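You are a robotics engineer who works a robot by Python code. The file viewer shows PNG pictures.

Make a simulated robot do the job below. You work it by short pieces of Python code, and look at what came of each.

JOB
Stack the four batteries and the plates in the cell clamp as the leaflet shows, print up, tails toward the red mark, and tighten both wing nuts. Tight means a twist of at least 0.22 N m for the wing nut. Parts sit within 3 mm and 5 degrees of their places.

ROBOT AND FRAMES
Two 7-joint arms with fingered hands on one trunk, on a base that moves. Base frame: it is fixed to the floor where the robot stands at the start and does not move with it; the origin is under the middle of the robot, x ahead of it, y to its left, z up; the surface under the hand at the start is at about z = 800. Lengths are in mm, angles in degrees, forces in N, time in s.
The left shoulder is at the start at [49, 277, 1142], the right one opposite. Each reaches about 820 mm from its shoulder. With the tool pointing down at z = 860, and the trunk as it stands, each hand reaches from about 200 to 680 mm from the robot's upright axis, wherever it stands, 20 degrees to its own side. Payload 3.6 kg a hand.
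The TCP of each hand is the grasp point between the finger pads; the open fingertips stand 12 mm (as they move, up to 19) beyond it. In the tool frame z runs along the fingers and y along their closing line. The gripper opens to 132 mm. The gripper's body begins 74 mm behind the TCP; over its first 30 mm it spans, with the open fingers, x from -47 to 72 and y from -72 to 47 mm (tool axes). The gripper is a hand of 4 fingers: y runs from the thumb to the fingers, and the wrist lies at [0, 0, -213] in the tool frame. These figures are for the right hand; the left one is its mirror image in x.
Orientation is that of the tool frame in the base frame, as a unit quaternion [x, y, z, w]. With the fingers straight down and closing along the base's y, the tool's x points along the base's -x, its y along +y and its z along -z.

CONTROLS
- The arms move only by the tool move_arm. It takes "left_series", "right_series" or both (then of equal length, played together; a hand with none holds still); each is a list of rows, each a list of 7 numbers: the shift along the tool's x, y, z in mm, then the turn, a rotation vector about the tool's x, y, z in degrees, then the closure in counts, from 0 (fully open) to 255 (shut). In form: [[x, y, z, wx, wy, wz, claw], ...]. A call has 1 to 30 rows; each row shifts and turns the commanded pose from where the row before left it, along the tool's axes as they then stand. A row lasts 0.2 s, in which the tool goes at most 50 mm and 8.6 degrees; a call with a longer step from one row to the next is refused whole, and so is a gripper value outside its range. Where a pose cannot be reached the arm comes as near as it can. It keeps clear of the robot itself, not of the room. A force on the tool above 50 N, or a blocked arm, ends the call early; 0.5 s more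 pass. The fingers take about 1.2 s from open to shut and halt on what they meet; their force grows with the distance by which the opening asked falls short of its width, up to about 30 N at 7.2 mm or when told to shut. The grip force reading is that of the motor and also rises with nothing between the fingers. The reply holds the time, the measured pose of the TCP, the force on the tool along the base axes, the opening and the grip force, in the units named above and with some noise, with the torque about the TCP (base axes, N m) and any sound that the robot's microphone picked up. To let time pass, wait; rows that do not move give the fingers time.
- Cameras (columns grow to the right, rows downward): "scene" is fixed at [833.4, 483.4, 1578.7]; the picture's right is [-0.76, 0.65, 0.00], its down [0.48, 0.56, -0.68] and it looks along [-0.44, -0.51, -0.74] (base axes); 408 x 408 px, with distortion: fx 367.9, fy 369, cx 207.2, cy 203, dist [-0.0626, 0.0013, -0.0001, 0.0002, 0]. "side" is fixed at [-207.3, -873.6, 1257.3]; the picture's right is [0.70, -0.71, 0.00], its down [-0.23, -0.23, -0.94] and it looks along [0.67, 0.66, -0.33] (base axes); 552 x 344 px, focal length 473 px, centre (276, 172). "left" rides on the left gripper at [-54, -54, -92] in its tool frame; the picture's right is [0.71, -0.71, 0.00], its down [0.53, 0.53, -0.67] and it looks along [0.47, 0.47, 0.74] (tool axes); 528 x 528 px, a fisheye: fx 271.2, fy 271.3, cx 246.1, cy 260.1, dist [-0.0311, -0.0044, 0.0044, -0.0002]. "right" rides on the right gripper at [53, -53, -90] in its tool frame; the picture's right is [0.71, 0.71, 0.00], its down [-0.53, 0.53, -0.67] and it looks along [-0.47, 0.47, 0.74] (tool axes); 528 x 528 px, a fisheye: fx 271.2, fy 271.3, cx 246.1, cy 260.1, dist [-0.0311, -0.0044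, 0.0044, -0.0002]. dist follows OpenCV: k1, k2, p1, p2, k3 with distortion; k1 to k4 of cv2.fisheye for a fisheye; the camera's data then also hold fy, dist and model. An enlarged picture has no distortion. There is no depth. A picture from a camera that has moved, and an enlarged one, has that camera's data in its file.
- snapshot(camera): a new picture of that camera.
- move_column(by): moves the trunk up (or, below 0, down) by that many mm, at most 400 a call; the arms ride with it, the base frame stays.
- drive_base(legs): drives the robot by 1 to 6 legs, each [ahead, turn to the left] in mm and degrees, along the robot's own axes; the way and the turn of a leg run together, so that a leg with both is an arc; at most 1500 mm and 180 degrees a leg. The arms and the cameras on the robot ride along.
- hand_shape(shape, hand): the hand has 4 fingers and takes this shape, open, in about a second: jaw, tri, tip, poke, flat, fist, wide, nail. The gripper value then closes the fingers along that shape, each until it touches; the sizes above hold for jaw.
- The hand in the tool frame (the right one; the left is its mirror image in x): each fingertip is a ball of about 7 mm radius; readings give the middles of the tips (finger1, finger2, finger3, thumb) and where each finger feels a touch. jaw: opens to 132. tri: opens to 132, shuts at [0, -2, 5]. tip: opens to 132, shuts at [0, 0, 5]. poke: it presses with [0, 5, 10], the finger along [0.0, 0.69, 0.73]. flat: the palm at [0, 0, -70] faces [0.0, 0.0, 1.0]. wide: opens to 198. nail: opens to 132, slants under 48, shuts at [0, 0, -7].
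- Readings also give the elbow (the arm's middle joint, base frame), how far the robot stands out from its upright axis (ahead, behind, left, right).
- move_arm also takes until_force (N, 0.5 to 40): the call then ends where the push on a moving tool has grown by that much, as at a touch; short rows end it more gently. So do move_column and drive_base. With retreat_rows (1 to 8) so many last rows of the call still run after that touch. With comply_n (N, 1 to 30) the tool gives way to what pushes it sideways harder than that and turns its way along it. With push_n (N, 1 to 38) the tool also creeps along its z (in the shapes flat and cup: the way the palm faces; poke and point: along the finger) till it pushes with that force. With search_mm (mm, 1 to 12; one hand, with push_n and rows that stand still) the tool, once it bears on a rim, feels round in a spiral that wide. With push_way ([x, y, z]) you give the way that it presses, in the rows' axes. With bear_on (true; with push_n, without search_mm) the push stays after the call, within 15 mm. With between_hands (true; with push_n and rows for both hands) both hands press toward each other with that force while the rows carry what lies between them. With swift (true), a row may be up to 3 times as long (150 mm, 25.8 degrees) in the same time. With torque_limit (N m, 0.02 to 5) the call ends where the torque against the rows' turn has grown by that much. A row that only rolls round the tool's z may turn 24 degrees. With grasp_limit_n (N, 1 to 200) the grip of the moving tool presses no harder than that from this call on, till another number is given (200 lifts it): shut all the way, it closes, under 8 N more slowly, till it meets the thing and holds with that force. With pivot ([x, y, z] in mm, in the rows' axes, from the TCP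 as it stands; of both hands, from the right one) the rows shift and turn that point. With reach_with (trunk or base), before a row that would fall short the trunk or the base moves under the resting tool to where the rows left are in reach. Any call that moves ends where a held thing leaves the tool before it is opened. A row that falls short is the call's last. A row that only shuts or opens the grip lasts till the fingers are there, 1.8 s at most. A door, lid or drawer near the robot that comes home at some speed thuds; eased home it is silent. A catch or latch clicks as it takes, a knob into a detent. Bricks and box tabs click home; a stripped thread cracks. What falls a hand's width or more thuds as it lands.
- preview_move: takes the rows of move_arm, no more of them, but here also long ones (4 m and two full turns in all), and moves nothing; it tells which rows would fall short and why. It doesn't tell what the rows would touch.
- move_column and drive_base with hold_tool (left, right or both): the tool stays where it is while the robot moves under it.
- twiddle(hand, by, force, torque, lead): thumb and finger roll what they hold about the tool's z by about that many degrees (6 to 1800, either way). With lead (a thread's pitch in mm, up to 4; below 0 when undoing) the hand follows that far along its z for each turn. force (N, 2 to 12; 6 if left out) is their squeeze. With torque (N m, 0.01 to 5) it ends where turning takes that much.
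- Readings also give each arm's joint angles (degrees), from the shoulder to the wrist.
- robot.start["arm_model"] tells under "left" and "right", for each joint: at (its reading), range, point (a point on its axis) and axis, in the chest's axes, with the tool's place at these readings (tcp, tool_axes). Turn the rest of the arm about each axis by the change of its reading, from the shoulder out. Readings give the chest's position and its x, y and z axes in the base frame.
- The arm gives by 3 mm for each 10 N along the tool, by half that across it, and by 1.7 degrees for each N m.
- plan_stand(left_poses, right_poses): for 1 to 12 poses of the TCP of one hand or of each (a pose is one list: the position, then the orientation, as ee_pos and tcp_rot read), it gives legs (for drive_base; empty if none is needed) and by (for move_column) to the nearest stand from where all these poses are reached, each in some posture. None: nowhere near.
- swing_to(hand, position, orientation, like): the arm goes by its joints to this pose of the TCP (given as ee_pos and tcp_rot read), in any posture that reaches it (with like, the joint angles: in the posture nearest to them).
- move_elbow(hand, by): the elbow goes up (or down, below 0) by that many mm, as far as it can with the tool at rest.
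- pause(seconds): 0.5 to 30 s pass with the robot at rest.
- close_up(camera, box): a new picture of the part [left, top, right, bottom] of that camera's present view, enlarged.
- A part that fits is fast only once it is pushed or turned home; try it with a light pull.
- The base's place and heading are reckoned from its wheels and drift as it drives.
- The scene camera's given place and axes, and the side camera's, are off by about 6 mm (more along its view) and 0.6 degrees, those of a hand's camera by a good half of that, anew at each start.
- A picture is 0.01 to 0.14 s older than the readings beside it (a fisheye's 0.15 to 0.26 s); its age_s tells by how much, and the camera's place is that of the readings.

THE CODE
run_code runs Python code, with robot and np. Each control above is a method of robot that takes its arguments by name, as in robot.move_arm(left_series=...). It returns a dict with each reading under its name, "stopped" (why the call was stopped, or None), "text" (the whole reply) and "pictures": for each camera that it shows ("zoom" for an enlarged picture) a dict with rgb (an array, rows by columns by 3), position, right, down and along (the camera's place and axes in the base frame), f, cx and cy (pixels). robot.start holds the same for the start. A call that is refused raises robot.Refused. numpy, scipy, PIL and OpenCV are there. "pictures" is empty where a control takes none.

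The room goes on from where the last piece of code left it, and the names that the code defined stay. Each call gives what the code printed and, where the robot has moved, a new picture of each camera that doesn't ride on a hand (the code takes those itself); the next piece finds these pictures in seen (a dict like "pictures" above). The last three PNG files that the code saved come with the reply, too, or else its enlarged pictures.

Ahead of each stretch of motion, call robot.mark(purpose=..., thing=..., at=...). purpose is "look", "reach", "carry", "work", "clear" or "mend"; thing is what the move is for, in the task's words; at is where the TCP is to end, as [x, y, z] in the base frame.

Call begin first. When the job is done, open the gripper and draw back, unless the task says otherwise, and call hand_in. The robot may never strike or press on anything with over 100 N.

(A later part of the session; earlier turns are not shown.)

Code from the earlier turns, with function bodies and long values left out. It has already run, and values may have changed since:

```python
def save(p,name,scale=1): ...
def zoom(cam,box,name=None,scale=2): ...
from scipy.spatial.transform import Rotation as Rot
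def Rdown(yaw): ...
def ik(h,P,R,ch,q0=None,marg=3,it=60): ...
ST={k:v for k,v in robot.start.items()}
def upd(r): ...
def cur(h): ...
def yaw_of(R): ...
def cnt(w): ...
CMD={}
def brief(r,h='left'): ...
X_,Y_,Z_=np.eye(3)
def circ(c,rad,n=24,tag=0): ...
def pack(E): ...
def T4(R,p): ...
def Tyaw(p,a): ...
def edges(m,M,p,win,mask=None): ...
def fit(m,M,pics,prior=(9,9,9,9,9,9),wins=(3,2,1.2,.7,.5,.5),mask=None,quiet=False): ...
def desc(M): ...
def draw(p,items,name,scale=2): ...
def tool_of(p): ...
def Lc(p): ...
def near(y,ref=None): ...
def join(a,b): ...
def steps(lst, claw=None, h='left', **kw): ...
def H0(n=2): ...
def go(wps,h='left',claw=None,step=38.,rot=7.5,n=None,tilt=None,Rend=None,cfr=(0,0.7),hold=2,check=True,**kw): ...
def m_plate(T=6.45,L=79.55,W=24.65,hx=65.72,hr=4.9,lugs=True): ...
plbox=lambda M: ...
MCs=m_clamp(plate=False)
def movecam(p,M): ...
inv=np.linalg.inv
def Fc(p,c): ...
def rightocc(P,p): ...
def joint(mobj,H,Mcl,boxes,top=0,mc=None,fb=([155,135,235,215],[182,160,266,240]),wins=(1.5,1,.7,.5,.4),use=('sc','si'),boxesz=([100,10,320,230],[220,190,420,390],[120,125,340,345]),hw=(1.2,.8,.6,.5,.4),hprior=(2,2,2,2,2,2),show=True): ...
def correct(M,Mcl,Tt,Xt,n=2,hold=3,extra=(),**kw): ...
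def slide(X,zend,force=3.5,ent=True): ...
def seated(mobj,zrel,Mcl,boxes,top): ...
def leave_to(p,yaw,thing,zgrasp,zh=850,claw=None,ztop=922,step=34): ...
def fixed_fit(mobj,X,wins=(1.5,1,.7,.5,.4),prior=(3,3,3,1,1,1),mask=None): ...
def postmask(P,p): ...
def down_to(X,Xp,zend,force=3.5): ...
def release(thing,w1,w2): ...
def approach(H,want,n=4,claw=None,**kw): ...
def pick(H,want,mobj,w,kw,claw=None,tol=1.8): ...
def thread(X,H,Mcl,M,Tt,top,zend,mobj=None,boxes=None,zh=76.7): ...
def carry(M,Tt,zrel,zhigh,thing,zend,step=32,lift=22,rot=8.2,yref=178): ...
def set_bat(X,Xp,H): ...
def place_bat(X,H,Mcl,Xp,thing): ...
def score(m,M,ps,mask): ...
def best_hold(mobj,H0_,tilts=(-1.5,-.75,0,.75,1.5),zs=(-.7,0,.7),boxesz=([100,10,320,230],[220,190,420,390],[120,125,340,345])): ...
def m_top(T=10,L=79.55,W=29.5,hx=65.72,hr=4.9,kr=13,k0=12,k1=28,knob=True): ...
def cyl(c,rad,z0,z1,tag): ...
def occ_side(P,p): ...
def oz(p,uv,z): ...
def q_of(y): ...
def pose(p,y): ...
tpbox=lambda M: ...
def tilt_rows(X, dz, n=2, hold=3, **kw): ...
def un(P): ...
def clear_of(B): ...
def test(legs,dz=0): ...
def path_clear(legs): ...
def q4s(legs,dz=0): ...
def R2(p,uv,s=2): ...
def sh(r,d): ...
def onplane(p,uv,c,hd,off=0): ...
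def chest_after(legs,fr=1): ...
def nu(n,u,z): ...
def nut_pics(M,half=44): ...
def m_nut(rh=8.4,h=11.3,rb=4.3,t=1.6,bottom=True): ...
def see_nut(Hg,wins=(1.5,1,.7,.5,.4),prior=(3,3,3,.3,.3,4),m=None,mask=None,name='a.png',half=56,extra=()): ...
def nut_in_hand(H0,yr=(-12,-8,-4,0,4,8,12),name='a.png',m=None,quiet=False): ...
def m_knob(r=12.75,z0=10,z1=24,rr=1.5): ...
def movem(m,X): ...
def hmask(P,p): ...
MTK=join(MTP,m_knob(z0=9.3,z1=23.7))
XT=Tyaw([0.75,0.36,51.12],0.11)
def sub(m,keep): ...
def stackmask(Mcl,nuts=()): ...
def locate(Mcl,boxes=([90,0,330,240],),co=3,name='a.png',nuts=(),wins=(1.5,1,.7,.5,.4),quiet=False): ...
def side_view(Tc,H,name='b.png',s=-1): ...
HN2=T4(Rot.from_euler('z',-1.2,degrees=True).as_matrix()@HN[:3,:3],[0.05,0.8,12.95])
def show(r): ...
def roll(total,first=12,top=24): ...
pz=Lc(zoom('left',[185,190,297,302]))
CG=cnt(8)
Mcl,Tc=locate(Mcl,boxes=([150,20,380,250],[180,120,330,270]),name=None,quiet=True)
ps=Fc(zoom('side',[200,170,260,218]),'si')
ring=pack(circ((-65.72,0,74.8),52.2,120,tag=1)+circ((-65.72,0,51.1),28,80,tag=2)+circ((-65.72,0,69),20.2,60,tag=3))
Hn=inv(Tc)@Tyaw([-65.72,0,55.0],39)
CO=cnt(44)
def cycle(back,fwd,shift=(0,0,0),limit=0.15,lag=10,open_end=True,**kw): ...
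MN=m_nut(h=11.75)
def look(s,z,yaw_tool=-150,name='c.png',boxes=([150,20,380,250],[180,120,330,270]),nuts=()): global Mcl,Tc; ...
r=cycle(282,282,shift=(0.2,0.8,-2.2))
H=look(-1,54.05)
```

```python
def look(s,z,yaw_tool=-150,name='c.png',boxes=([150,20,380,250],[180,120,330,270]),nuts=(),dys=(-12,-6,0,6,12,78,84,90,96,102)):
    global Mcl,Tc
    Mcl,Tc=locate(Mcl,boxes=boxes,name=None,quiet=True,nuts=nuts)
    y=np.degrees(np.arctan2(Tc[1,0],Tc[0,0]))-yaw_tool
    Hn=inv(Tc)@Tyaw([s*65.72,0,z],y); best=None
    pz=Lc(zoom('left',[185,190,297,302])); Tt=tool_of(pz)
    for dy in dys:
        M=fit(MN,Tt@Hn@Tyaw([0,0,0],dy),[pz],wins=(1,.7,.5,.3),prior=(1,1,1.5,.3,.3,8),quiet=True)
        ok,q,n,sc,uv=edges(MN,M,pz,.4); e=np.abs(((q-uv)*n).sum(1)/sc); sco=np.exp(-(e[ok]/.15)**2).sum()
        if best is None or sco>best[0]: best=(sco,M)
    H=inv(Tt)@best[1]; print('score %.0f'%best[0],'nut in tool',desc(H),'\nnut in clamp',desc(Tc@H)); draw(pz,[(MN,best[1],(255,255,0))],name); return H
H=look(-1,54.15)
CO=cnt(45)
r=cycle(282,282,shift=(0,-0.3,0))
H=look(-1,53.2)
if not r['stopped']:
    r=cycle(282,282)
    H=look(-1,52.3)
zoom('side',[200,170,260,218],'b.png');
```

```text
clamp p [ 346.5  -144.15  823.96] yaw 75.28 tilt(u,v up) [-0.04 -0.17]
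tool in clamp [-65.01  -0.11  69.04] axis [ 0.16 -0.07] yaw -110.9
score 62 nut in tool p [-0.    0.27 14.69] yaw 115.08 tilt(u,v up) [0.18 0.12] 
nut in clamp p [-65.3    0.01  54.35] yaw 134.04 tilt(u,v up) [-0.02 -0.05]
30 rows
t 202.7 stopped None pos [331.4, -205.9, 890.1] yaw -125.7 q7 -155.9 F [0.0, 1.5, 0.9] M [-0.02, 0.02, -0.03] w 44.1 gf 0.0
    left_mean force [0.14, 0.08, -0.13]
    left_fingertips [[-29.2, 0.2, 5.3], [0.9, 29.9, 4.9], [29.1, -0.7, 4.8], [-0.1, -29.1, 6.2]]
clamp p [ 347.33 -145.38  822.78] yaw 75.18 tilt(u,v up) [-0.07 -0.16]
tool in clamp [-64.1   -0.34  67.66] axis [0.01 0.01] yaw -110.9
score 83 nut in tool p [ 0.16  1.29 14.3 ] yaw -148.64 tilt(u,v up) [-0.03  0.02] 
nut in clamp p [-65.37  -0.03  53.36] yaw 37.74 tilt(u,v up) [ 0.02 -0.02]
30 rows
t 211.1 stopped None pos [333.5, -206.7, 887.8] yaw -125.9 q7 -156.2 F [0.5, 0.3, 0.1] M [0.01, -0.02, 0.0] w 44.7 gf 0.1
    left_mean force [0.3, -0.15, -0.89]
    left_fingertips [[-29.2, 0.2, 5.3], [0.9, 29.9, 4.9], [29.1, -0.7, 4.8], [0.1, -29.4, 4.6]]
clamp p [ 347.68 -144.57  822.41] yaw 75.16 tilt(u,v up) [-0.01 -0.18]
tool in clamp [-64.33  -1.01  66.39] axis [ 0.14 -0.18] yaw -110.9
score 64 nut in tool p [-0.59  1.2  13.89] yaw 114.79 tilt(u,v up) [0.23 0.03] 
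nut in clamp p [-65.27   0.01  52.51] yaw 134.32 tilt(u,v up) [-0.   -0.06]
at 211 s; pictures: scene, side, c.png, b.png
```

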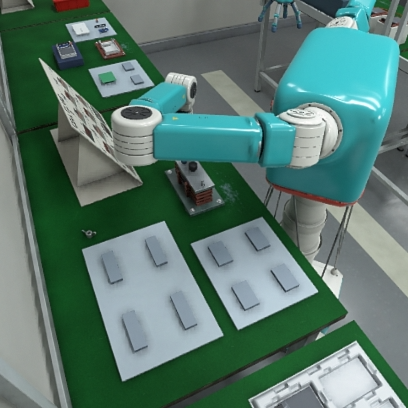

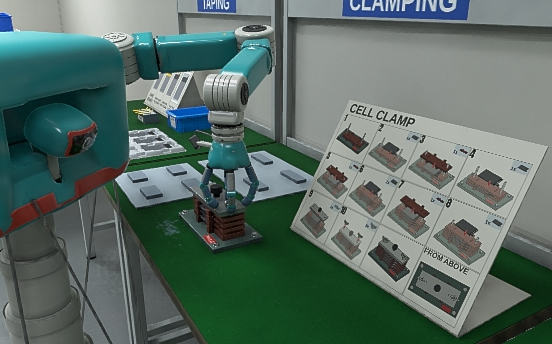

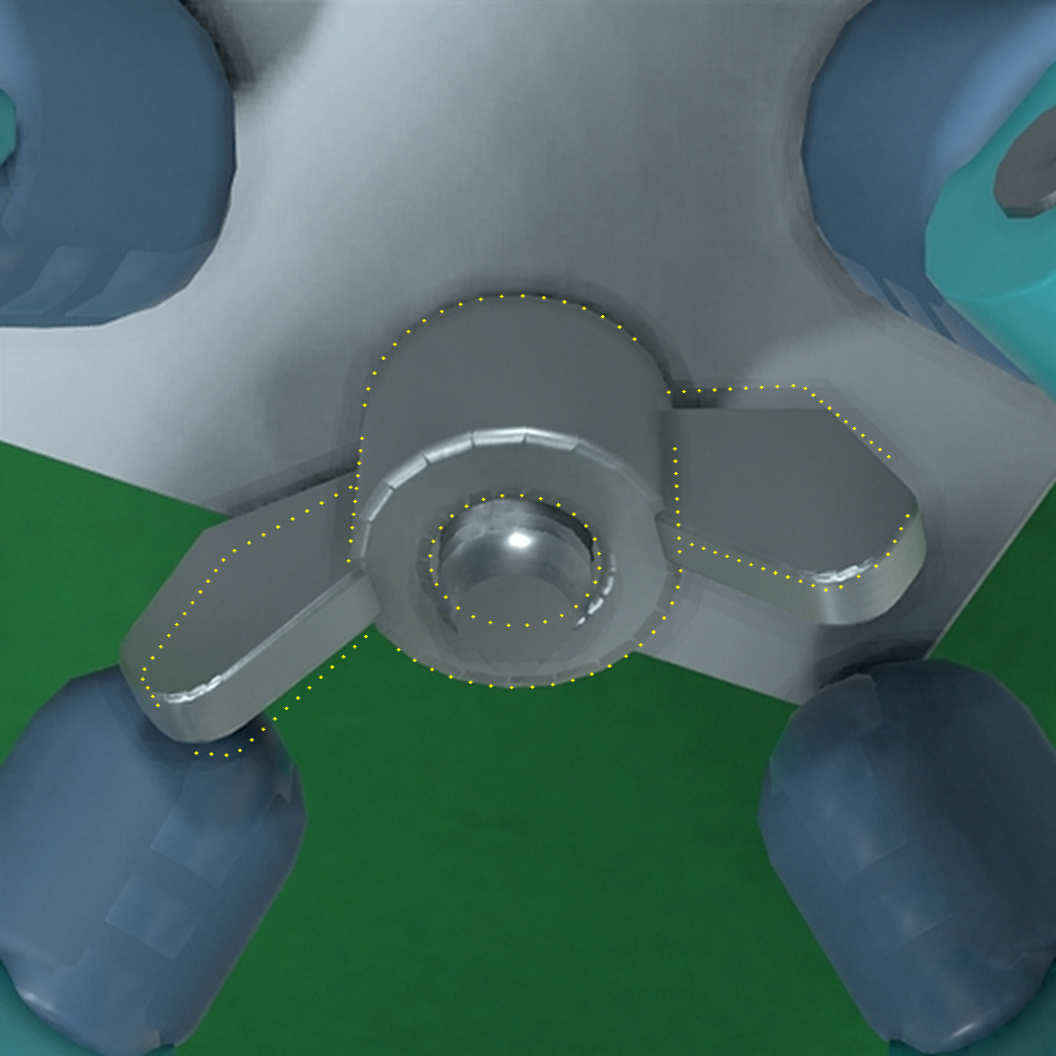

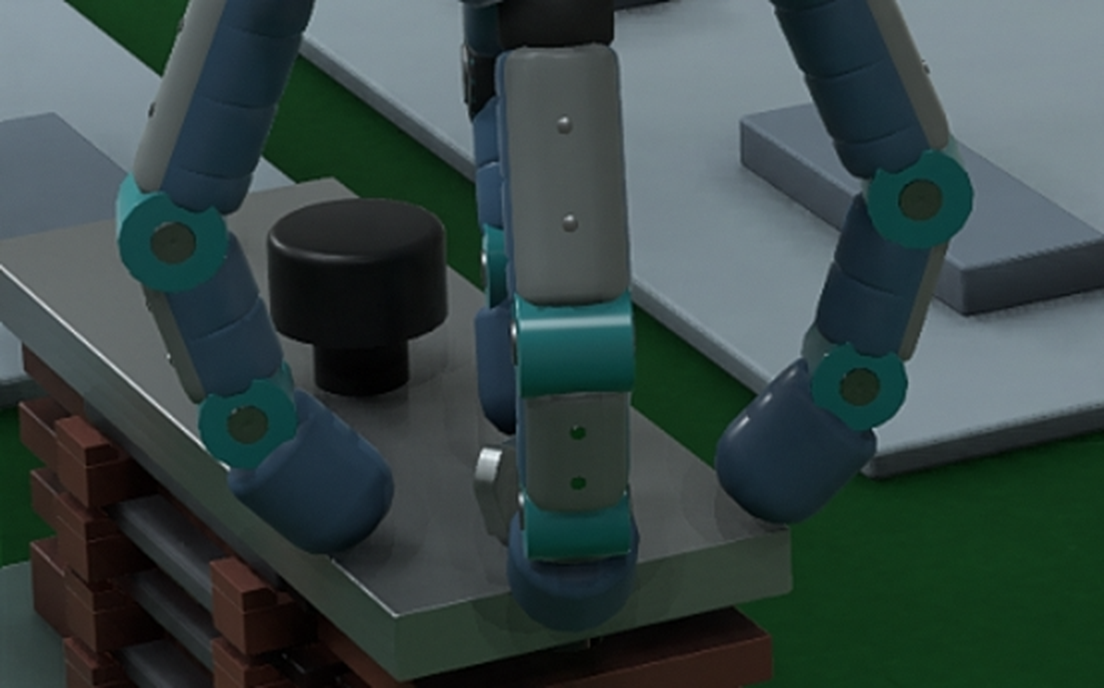

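```python
r=cycle(282,282,shift=(-0.5,0.35,-0.5),limit=0.12)
H=look(-1,51.5)
XT3=fixed_fit(MTK,XT,wins=(1,.7,.5,.4),prior=(2,2,1,1,1,1))
zoom('side',[200,170,260,218],'b.png');
CHN=(np.array(ST['chest position']),np.array(ST['chest axes']).T)
for t in (10,13,16):
    ch,B=chest_after([[0,t]]); print(t,clear_of(B))
    for nm,p,y in (('N1',[674,-186,813],87),('B',[364.5,-80.5,888],87),('Bh',[364.5,-80.5,925],87),('A',[331,-207,888],87)):
        q,e,el=ik('left',p,Rdown(y),ch,q0=[80,50,-80,100,-85,75,20],marg=0.5); print('  ',nm,q.round(0),round(e,1),el.round(0))
```

```text
30 rows
t 219.4 stopped None pos [331.5, -205.7, 888.6] yaw -125.7 q7 -155.9 F [0.4, -0.7, 0.1] M [0.02, 0.02, -0.01] w 44.0 gf 0.1
    left_mean force [-0.2, -0.77, -0.02]
    left_fingertips [[-29.2, 0.2, 5.3], [0.9, 29.9, 4.9], [29.1, -0.7, 4.8], [0.1, -29.4, 4.6]]
clamp p [ 347.57 -143.75  821.56] yaw 75.32 tilt(u,v up) [ 0.15 -0.23]
tool in clamp [-64.48   0.12  65.78] axis [ 0.34 -0.04] yaw -111.0
score 82 nut in tool p [ 0.1   1.01 14.25] yaw -148.87 tilt(u,v up) [-0.26  0.24] 
nut in clamp p [-65.55   0.4   51.53] yaw 37.86 tilt(u,v up) [ 0.01 -0.  ]
   n 331 mad 0.11 {1: (73, 0.1), 5: (38, 0.04), 12: (104, 0.16), 13: (57, -0.06), 21: (31, -0.03), 22: (28, 0.16)}
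   n 283 mad 0.07 {2: (38, 0.08), 3: (31, -0.03), 5: (1, 0.6), 11: (103, 0.06), 14: (51, -0.04), 21: (30, 0.14), 22: (29, -0.01)}
FIXED p [ 0.82  0.16 51.15] yaw 0.38 tilt(u,v up) [ 0.17 -0.02]
10 29.22752498247118
   N1 [ 74.  51. -82.  58. -85.  74. -18.] 0.0 [ 573.   75. 1102.]
   B [ 84.  60. -83. 135. -94.  78.  53.] 0.1 [ 583.  100. 1162.]
   Bh [ 88.  62. -79. 135. -87.  80.  52.] 0.2 [ 582.  105. 1184.]
   A [ 89.  39. -82. 107. -90.  80.  47.] 0.0 [ 530.   -3. 1152.]
13 32.6715424116274
   N1 [ 76.  45. -81.  50. -85.  75. -22.] 0.1 [ 556.   69. 1097.]
   B [ 85.  57. -83. 132. -93.  78.  51.] 0.0 [ 574.  110. 1160.]
   Bh [ 88.  59. -79. 132. -87.  81.  50.] 0.1 [ 573.  115. 1182.]
   A [ 89.  36. -82. 104. -90.  80.  44.] 0.0 [ 520.    7. 1150.]
16 36.48645410043173
   N1 [ 78.  38. -81.  41. -85.  76. -27.] 0.1 [ 535.   59. 1091.]
   B [ 85.  54. -83. 129. -93.  79.  48.] 0.0 [ 564.  121. 1159.]
   Bh [ 89.  56. -79. 129. -87.  81.  47.] 0.1 [ 564.  125. 1181.]
   A [ 90.  32. -82. 101. -89.  81.  41.] 0.0 [ 509.   16. 1148.]
at 219 s; pictures: scene, side, c.png, b.png
```

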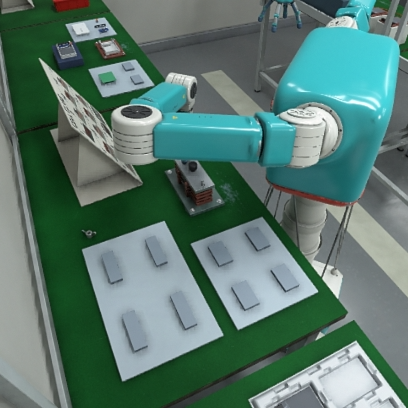

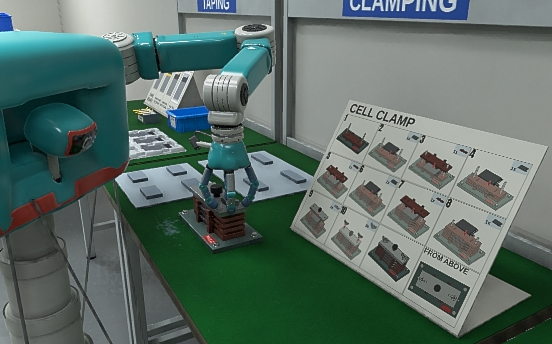

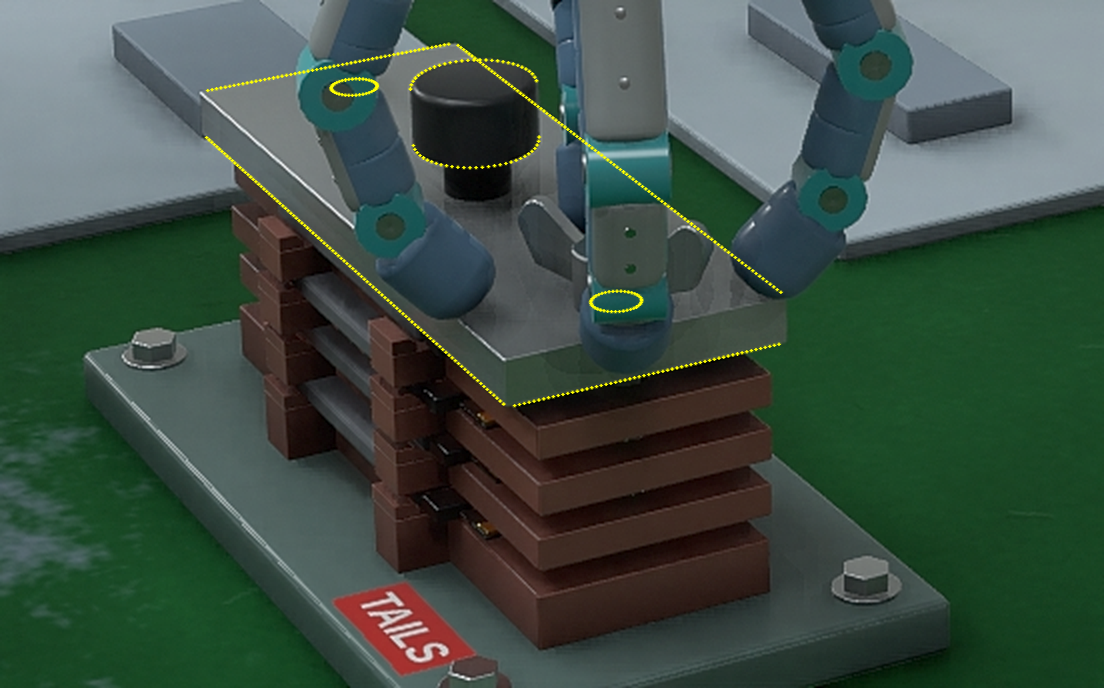

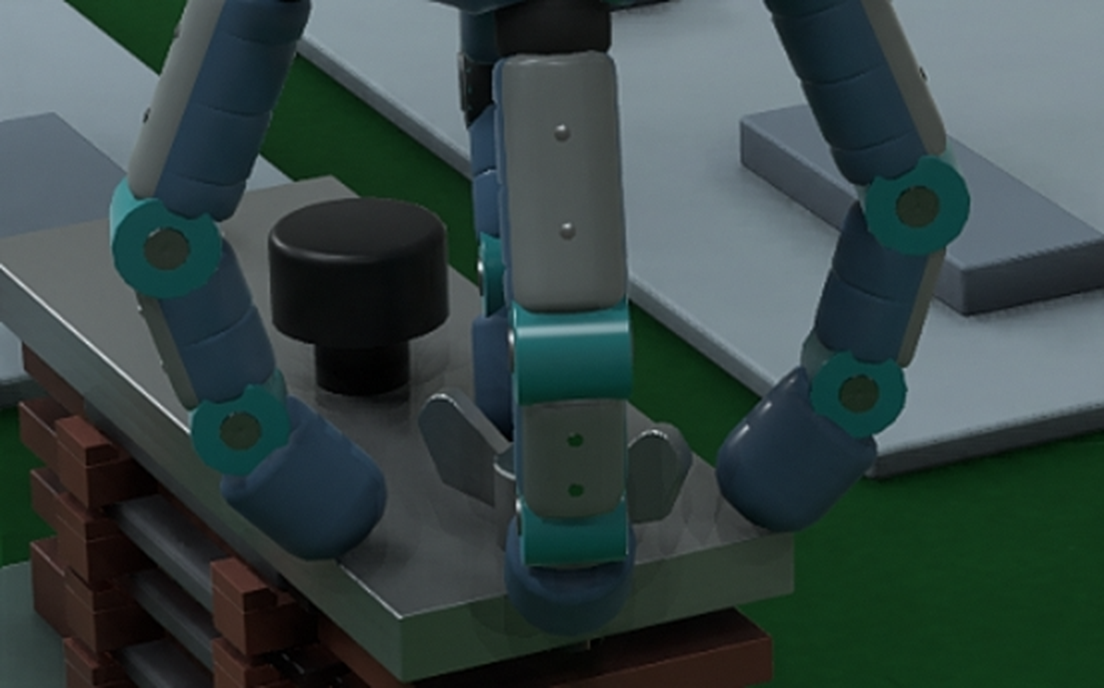

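```python
P,R=cur('left'); y0=near(yaw_of(R),-126); CMD['left']['yaw']=y0; CMD['left']['tilt']=0
pN1=np.array([674.2,-186.0])
robot.mark(purpose='reach',thing='second wing nut',at=[pN1[0],pN1[1],814])
w=[((P[0],P[1],P[2]+16),y0),((P[0]+2,P[1]+2,P[2]+36),y0+12),(nu(420,-55,936),y0+75),(nu(510,5,925),y0+150),(nu(610,12,900),y0+198),(nu(680,-3,866),86),((pN1[0],pN1[1],846),87)]
go(w,tilt=0,step=34,rot=18,claw=cnt(50),hold=1,swift=True)
r=upd(robot.drive_base(legs=[[0,12]],hold_tool='left')); brief(r)
CHN=(np.array(ST['chest position']),np.array(ST['chest axes']).T)
g=Tyaw([pN1[0],pN1[1],800],132)
pf,pz=nut_pics(g,56); draw(pz,[(MN,g,(255,255,0))],'b.png'); save(pf,'a.png',2)
```

```text
t 223.2 stopped None | left [ 673.9 -187.   847.3] yaw 86.68 tilt [0. 0.] F [-0.3, -0.6, -0.8] M [-0.02, 0.02, -0.02] w 49.3 gf 0.0
  q [76.6, 73.0, -89.5, 78.7, -79.5, 69.7, -9.7] tips [[-32.4, 0.0, 4.7], [-0.2, 32.2, 4.7], [32.3, 0.4, 6.3], [-0.1, -30.8, 5.1]] chest [42.4, 64.9, 1121.1] base [39.5, 68.0, -64.1]
t 226.0 stopped None | left [ 674.6 -187.5  848. ] yaw 86.91 tilt [ 0.23 -0.12] F [0.3, -0.3, -0.4] M [-0.02, -0.02, 0.0] w 49.3 gf 0.1
  q [81.1, 50.4, -87.5, 57.2, -79.9, 75.0, -19.2] tips [[-32.4, 0.0, 4.7], [-0.2, 32.2, 4.7], [32.3, 0.4, 6.3], [-0.1, -30.8, 5.1]] chest [36.2, 59.0, 1120.7] base [30.9, 67.3, -52.3]
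at 226 s; pictures: scene, side, b.png, a.png
```

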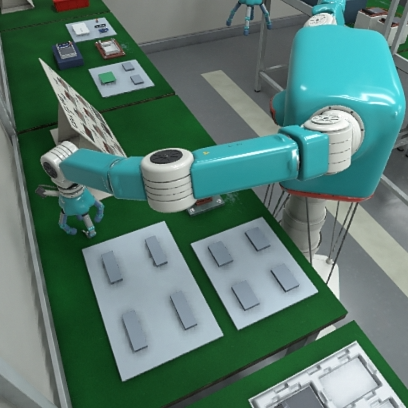

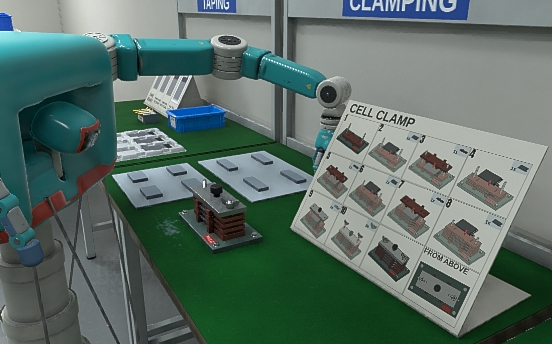

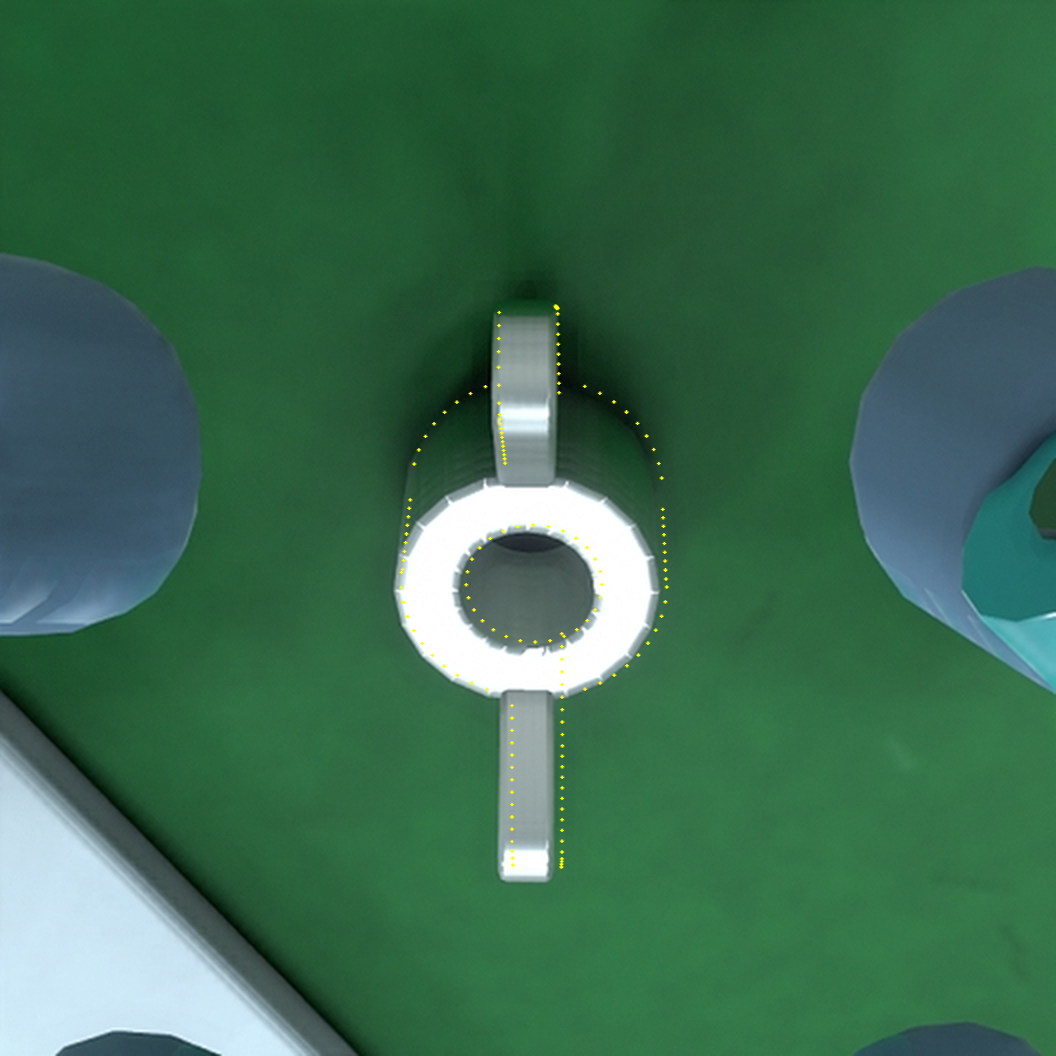

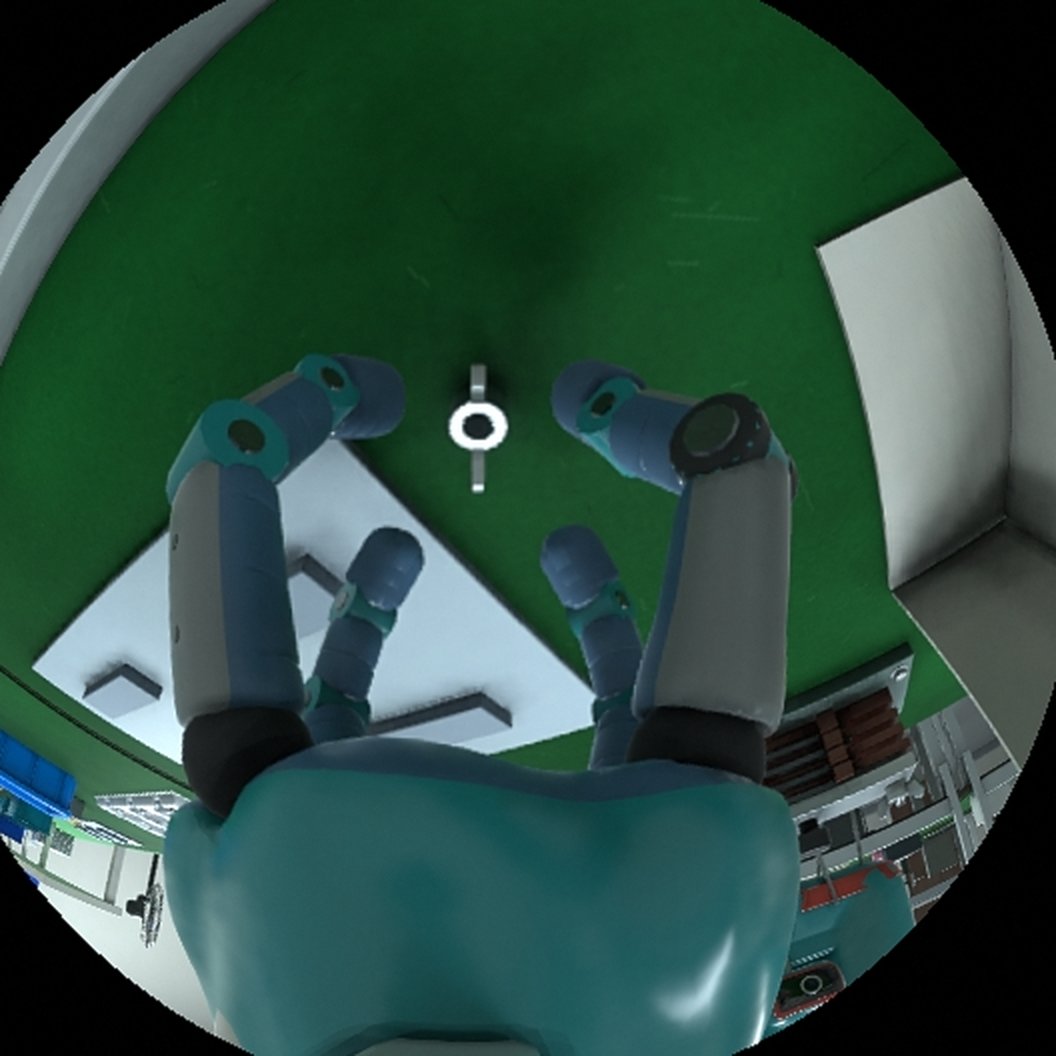

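```python
Tt=tool_of(pz); M=fit(MN,g,[pz],wins=(1.5,1,.7,.5,.4),prior=(3,3,3,.3,.3,4)); H=inv(Tt)@M; print(desc(M),desc(H))
want=np.array([0.2,0.75,13.6])
approach(H,want,claw=cnt(42),until_force=3)
H1=H.copy(); H1[:3,3]=want
M,H,Tt,pf=see_nut(H1)
```

```text
n 156 mad 0.10 {1: (21, -0.07), 2: (28, 0.08), 3: (17, 0.01), 4: (15, 0.01), 5: (36, 0.15), 6: (39, 0.02)}
p [ 673.74 -184.62  798.63] yaw 131.49 tilt(u,v up) [-0.05  0.15] p [ 0.94  3.74 48.63] yaw 45.50 tilt(u,v up) [-0.14 -0.32]
t 228.2 stopped stopped in row 6 (left hand): the force on the tool changed by as much as was asked; the commanded pose now lies on the row's line, as far along as the tool got | left [ 674.3 -185.6  812.6] yaw 86.91 tilt [ 0.23 -0.12] F [-0.2, 0.1, 3.1] M [-0.01, 0.03, 0.01] w 41.9 gf 0.0
  q [78.0, 48.5, -87.9, 55.3, -80.8, 71.8, -19.9] tips [[-28.5, 0.1, 5.0], [-0.3, 26.1, 4.6], [28.0, -0.2, 4.9], [-0.3, -27.7, 4.2]] chest [36.1, 59.0, 1120.7] base [30.9, 67.3, -52.3]
  >> left_mean force: [-0.28, 1.2, 2.08]
  >> left_touch: [-, -, [26.6, 1.8, 13.2], -]
  >> right_mean force: [0.3, 0.08, -0.79]
  >> stopped in row 6 (left hand): the force on the tool changed by as much as was asked; the commanded pose now lies on the row's line, as far along as the tool got
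   n 158 mad 0.07 {1: (21, -0.08), 2: (28, 0.05), 3: (17, -0.01), 4: (18, -0.05), 5: (35, 0.06), 6: (39, 0.05)}
nut p [ 675.17 -186.26  799.49] yaw 131.71 tilt(u,v up) [-0.07  0.29] 
in tool p [-0.33  0.76 13.43] yaw 45.26 tilt(u,v up) [-0.08 -0.38] tool [ 674.76 -186.99  812.93]
at 228 s; pictures: scene, side, a.png
```

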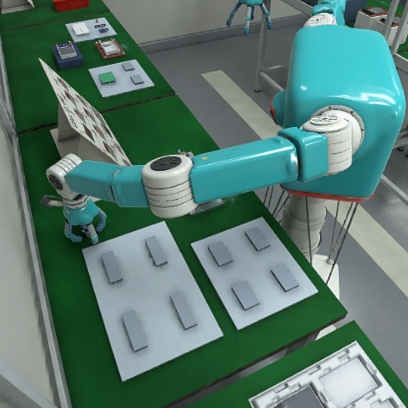

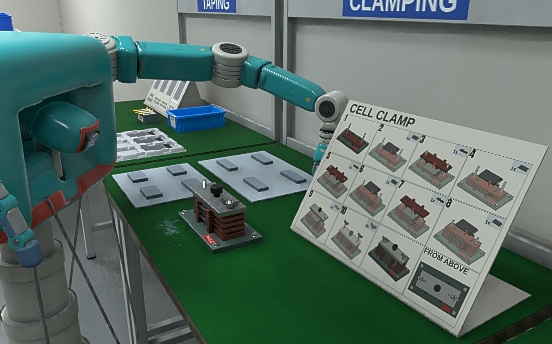

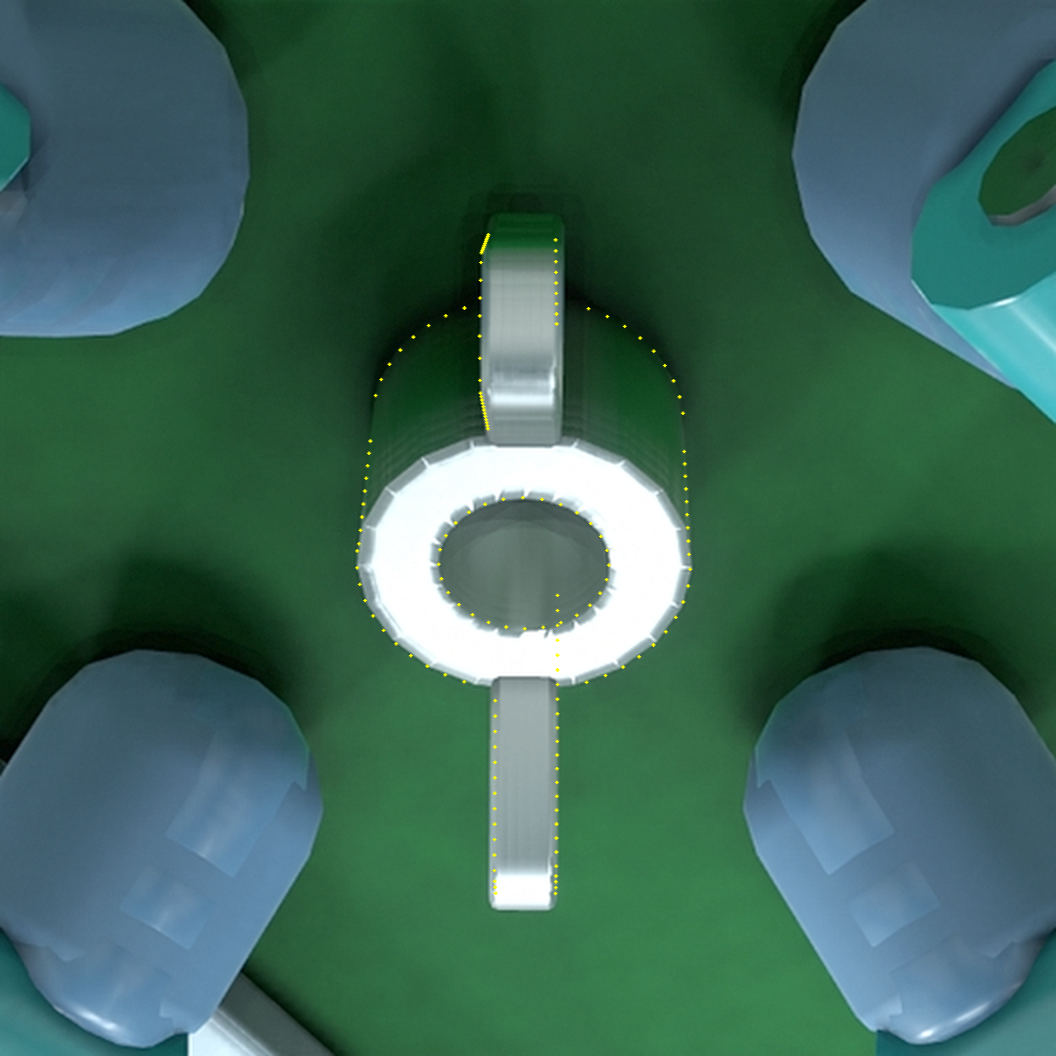

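```python
r=upd(robot.move_arm(left_series=[[-0.3,0,-0.9,0,0,0,cnt(42)],[0,0,0,0,0,0,CG],[0,0,0,0,0,0,CG]],grasp_limit_n=12)); CMD['left']['claw']=CG; show(r)
MNt=m_nut(h=11.75,bottom=False)
H1=H.copy(); H1[:3,3]=[0.1,0.8,13.4]
M,H,Tt,pf=nut_in_hand(H1,yr=(-8,-4,0,4,8,12))
```

```text
t 229.5 stopped None pos [675.0, -185.5, 813.5] yaw 86.9 q7 -20.0 F [0.7, -0.2, 0.4] M [0.0, 0.01, 0.02] w 15.7 gf 12.1
    left_mean force [0.18, -0.07, 0.0]
    left_fingertips [[-11.9, 0.0, 3.9], [0.0, 11.7, 3.8], [11.7, 0.4, 4.3], [0.4, -11.9, 4.2]]
    left_touch [[-8.3, -1.1, 4.2], [-0.6, 8.3, 3.6], [8.1, 0.8, 3.7], [0.5, -7.9, 4.2]]
   n 80 mad 0.09 {1: (14, -0.07), 2: (28, 0.16), 5: (19, -0.06), 6: (19, 0.02)}
score 44 nut p [ 676.31 -185.47  801.55] yaw 121.72 tilt(u,v up) [-0.62 -1.96] 
in tool p [ 0.14  1.45 12.77] yaw 55.31 tilt(u,v up) [0.41 1.8 ]
at 230 s; pictures: scene, side, a.png
```

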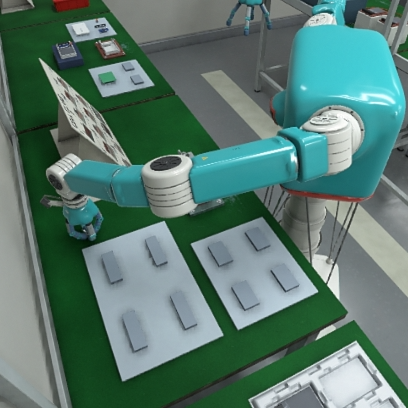

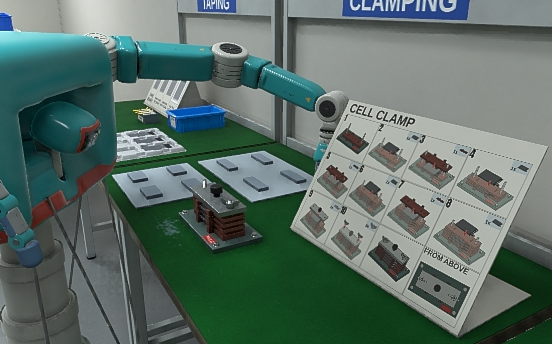

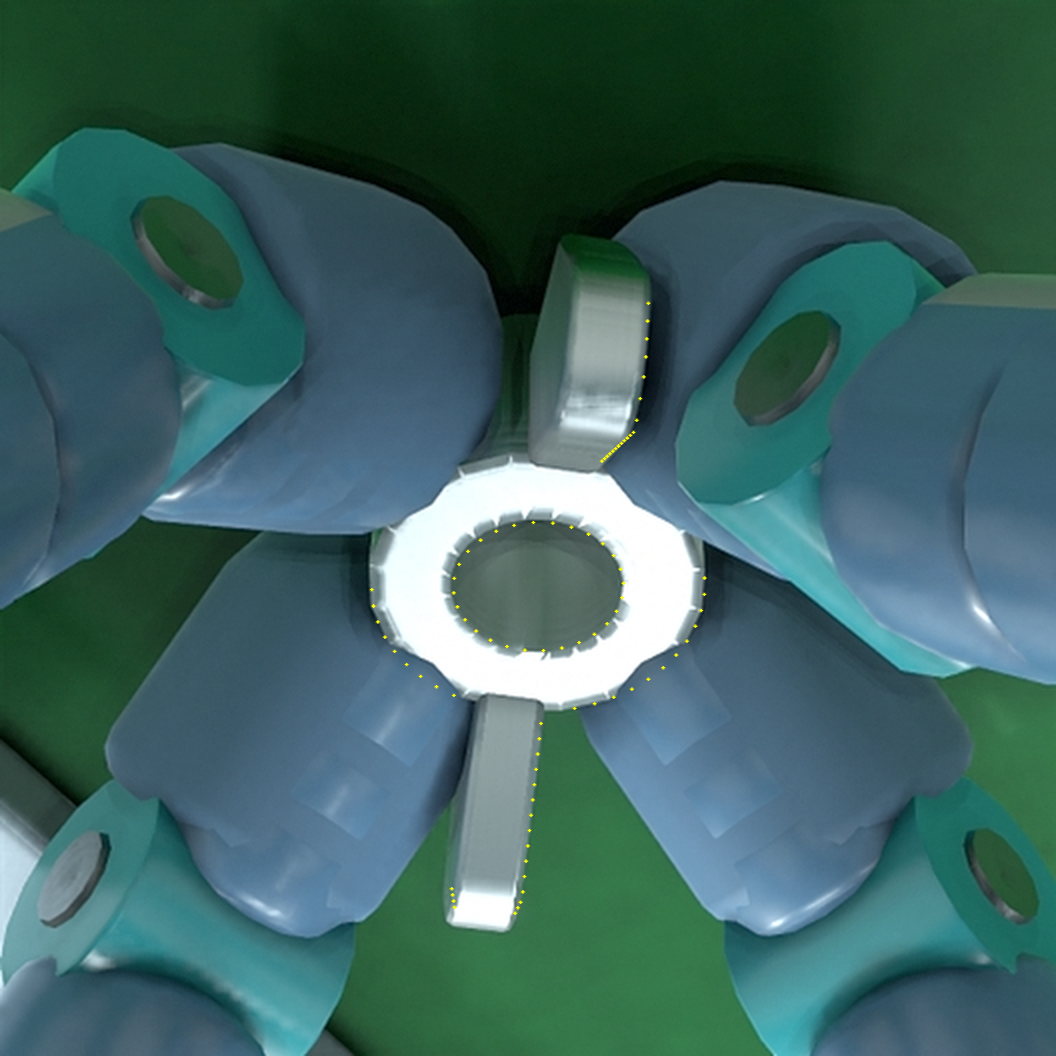

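```python
HN=H.copy(); CMD['left']['yaw']=86.9
pB=np.array([364.3,-80.3])
robot.mark(purpose='carry',thing='second wing nut',at=[pB[0],pB[1],892])
P,R=cur('left')
go([(P+Z_*18,87.5),(nu(660,2,872),106),(nu(550,10,914),136),(nu(440,14,924),165),((pB[0]+3,pB[1]-.5,918),181),((pB[0],pB[1],910.5),183)],tilt=0,step=36,rot=8.1,hold=3)
XT=Tyaw([0.82,0.16,51.15],0.38)@T4(Rot.from_euler('y',-0.17,degrees=True).as_matrix(),[0,0,0]); print(desc(XT))
def stack_model(XT):
    mm=movem(MTK,XT); mm['tag']=mm['tag']+100; return join(mm,sub(MCs,[9,10,11,12,13,14,15]))
MS=stack_model(XT)
Mcl=Tyaw([347.5,-144,823],75.2)
Mcl,Tc=locate(Mcl,boxes=([130,70,350,290],[210,190,400,380]),name='a.png',nuts=((-1,51),))
M,H,Tt,pf=nut_in_hand(HN,yr=(0,),name='c.png')
ps=side_view(Tc,H,s=1)
```

```text
t 233.0 stopped None | left [362.9 -79.2 909.6] yaw -177.08 tilt [-0.    0.16] F [0.7, -0.1, -1.2] M [0.05, -0.02, 0.0] w 15.6 gf 12.0
  q [95.3, 59.6, -90.6, 134.0, -87.8, 72.4, 147.6] tips [[-11.9, 0.0, 3.9], [0.0, 11.7, 3.8], [11.7, 0.4, 4.3], [0.4, -11.9, 4.2]] chest [36.3, 60.0, 1121.8] base [30.9, 67.3, -52.3]
  >> left_mean force: [-0.32, -0.12, -0.26]
  >> left_touch: [[-7.4, 0.0, 4.0], [-1.2, 7.7, 4.0], [7.6, 0.7, 4.2], [-0.1, -8.4, 4.2]]
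  >> right_mean force: [-0.15, -0.2, 0.01]
p [ 0.82  0.16 51.15] yaw 0.38 tilt(u,v up) [0.17 0.  ]
   n 190 mad 0.06 {11: (11, -0.23), 12: (29, -0.03), 15: (39, -0.27), 101: (11, 0.02), 105: (25, 0.19), 112: (19, 0.03), 113: (56, -0.04)}
   n 99 mad 0.03 {12: (5, 0.01), 101: (45, 0.02), 105: (26, 0.18), 112: (9, 0.05), 113: (14, 0.02)}
clamp p [ 348.97 -144.08  822.43] yaw 74.90 tilt(u,v up) [-0.2   0.14]
tool in clamp [65.76  1.73 87.13] axis [-0.25  0.03] yaw -161.8
   n 67 mad 0.11 {1: (12, -0.09), 2: (19, 0.36), 5: (19, -0.02), 6: (17, 0.03)}
score 38 nut p [363.28 -80.19 896.43] yaw -143.24 tilt(u,v up) [-0.38 -2.03] 
in tool p [ 0.23  1.42 12.9 ] yaw 56.36 tilt(u,v up) [0.4  1.91]
nut in clamp p [65.16  2.99 74.22] yaw 141.86 tilt(u,v up) [-0.62 -2.04] off post [-0.56  2.99  6.52]
at 233 s; pictures: scene, side, a.png, c.png, b.png
```

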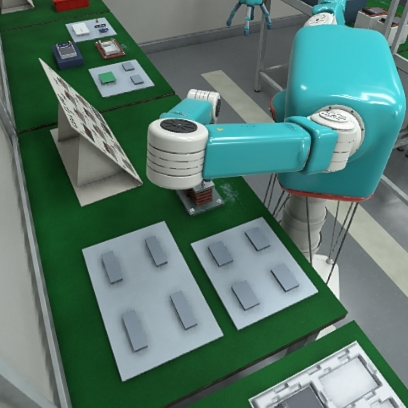

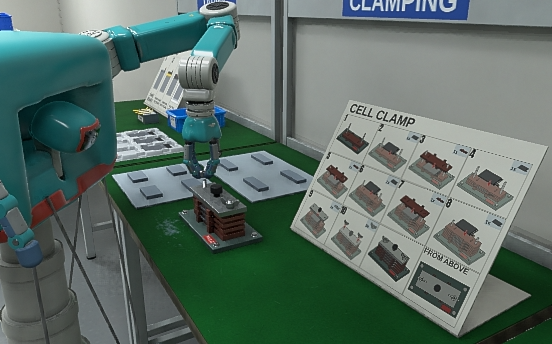

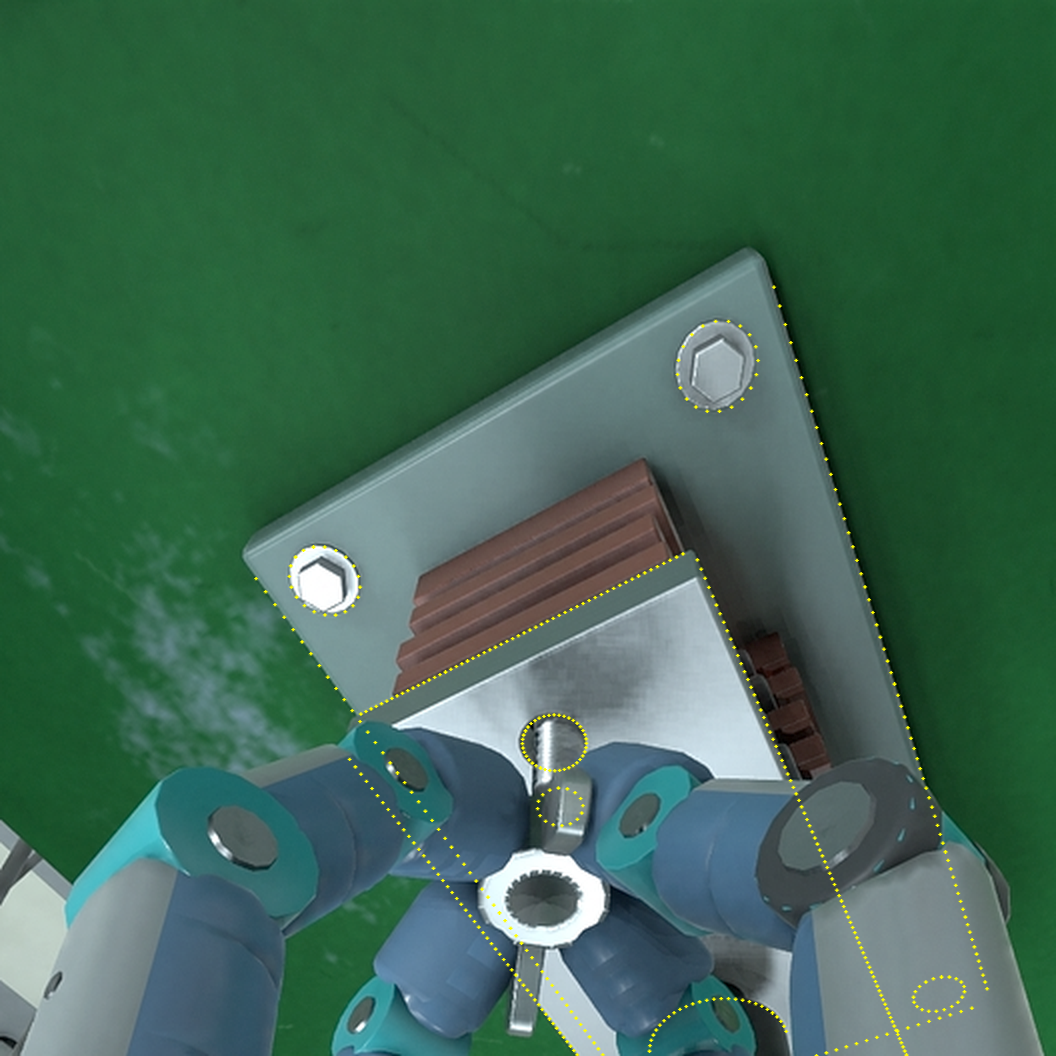

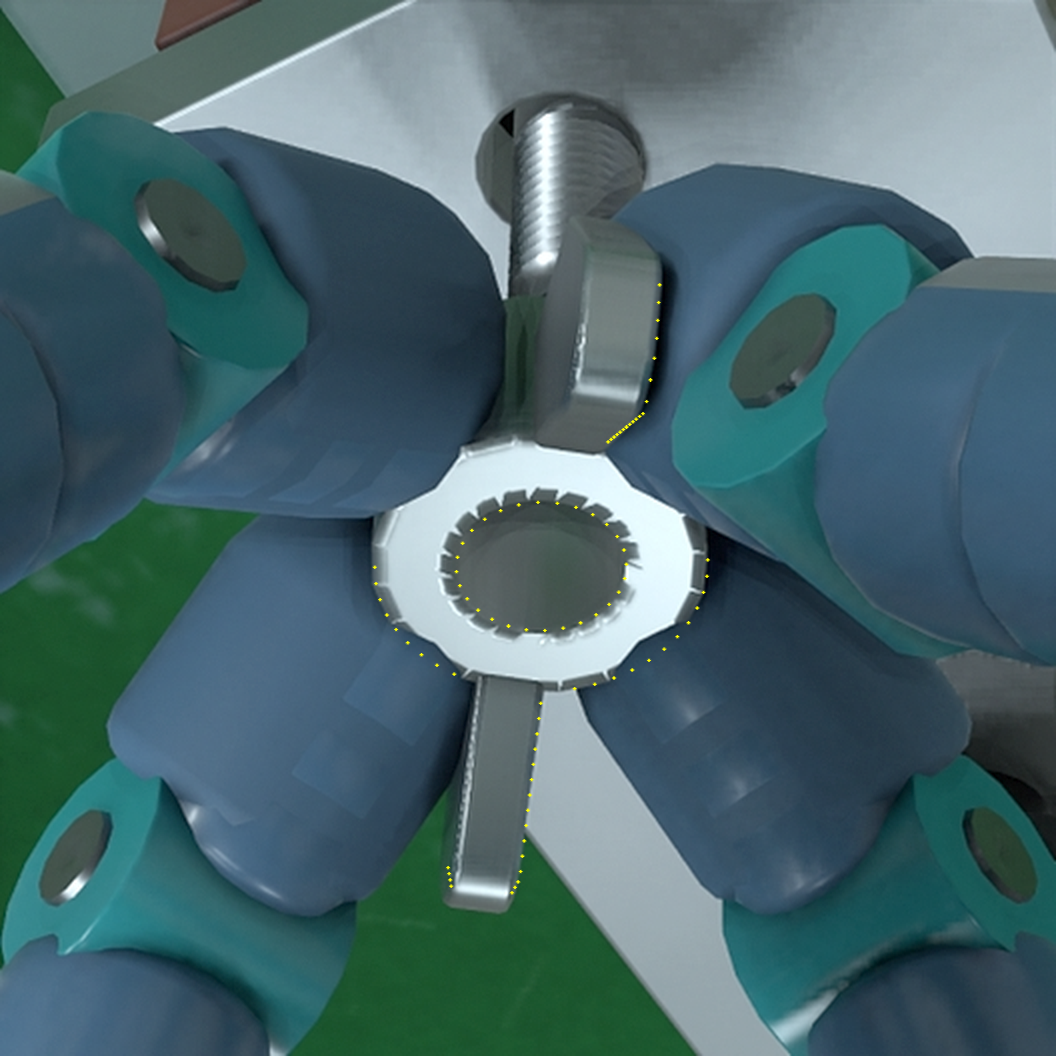

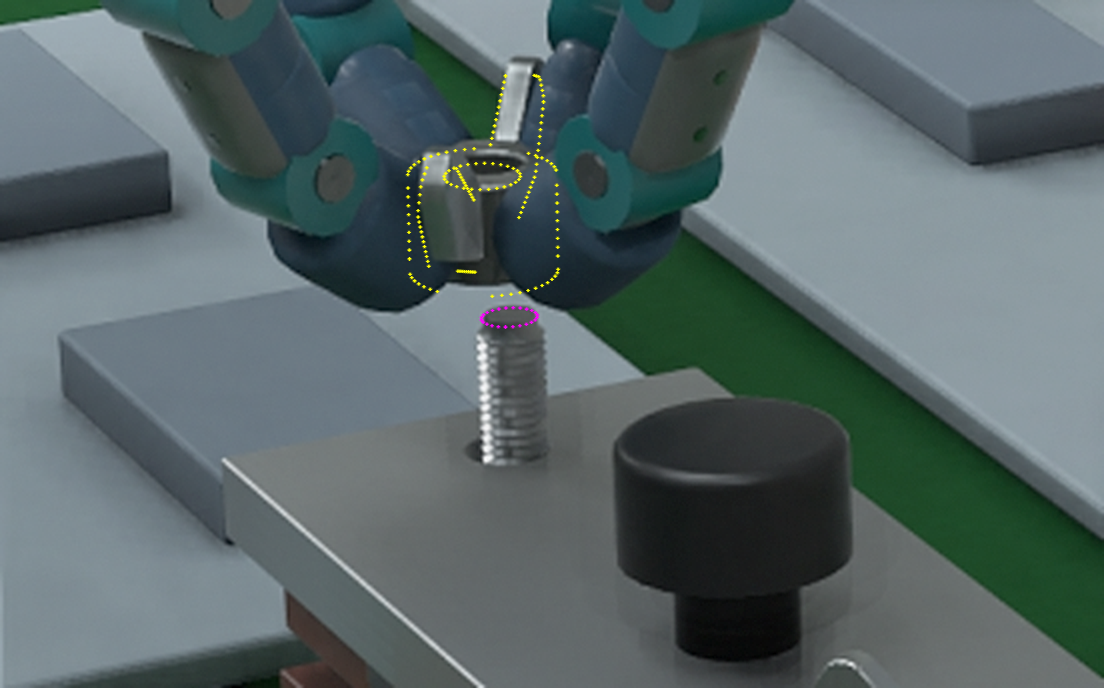

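```python
r=steps([(-0.25,-1.6,-2.3),(-0.15,-1.0,-2.3),(0,0,0),(0,0,0),(0,0,0)])
Mcl,Tc=locate(Mcl,boxes=([130,70,350,290],[210,190,400,380]),name=None,nuts=((-1,51),),quiet=True)
HN2=H.copy(); HN2[:3,3]=[-0.3,0.9,12.0]
ps=side_view(Tc,HN2,s=1)
pz=Lc(zoom('left',[185,190,297,302])); Tt=tool_of(pz)
draw(pz,[(MN,Tt@HN2,(255,255,0)),(MS,Tt@inv(Tc),(255,0,255))],'c.png')
```

```text
t 234.1 stopped None | left [367.4 -80.2 905.4] yaw -177.08 tilt [-0.    0.16] F [0.5, -0.1, 1.1] M [0.03, -0.03, 0.02] w 14.3 gf 11.9
  q [94.7, 59.6, -90.9, 133.5, -88.4, 72.2, 147.1] tips [[-11.9, 0.0, 3.9], [0.0, 11.7, 3.8], [11.7, 0.4, 4.3], [0.4, -11.9, 4.2]] chest [36.3, 60.0, 1121.8] base [30.9, 67.3, -52.3]
  >> left_mean force: [-0.1, -0.06, -0.17]
  >> left_touch: [[-8.0, -0.8, 3.9], [-1.1, 9.8, 4.0], [9.3, 1.0, 3.7], [0.2, -7.7, 4.3]]
  >> right_mean force: [0.17, -0.16, -0.11]
clamp p [ 348.08 -143.53  823.47] yaw 74.98 tilt(u,v up) [-0.03  0.12]
tool in clamp [64.92 -1.8  83.12] axis [-0.28 -0.05] yaw -161.8
nut in clamp p [64.99 -0.84 71.12] yaw 141.81 tilt(u,v up) [-0.6  -2.13] off post [-0.73 -0.84  3.42]
at 234 s; pictures: scene, side, b.png, c.png
```

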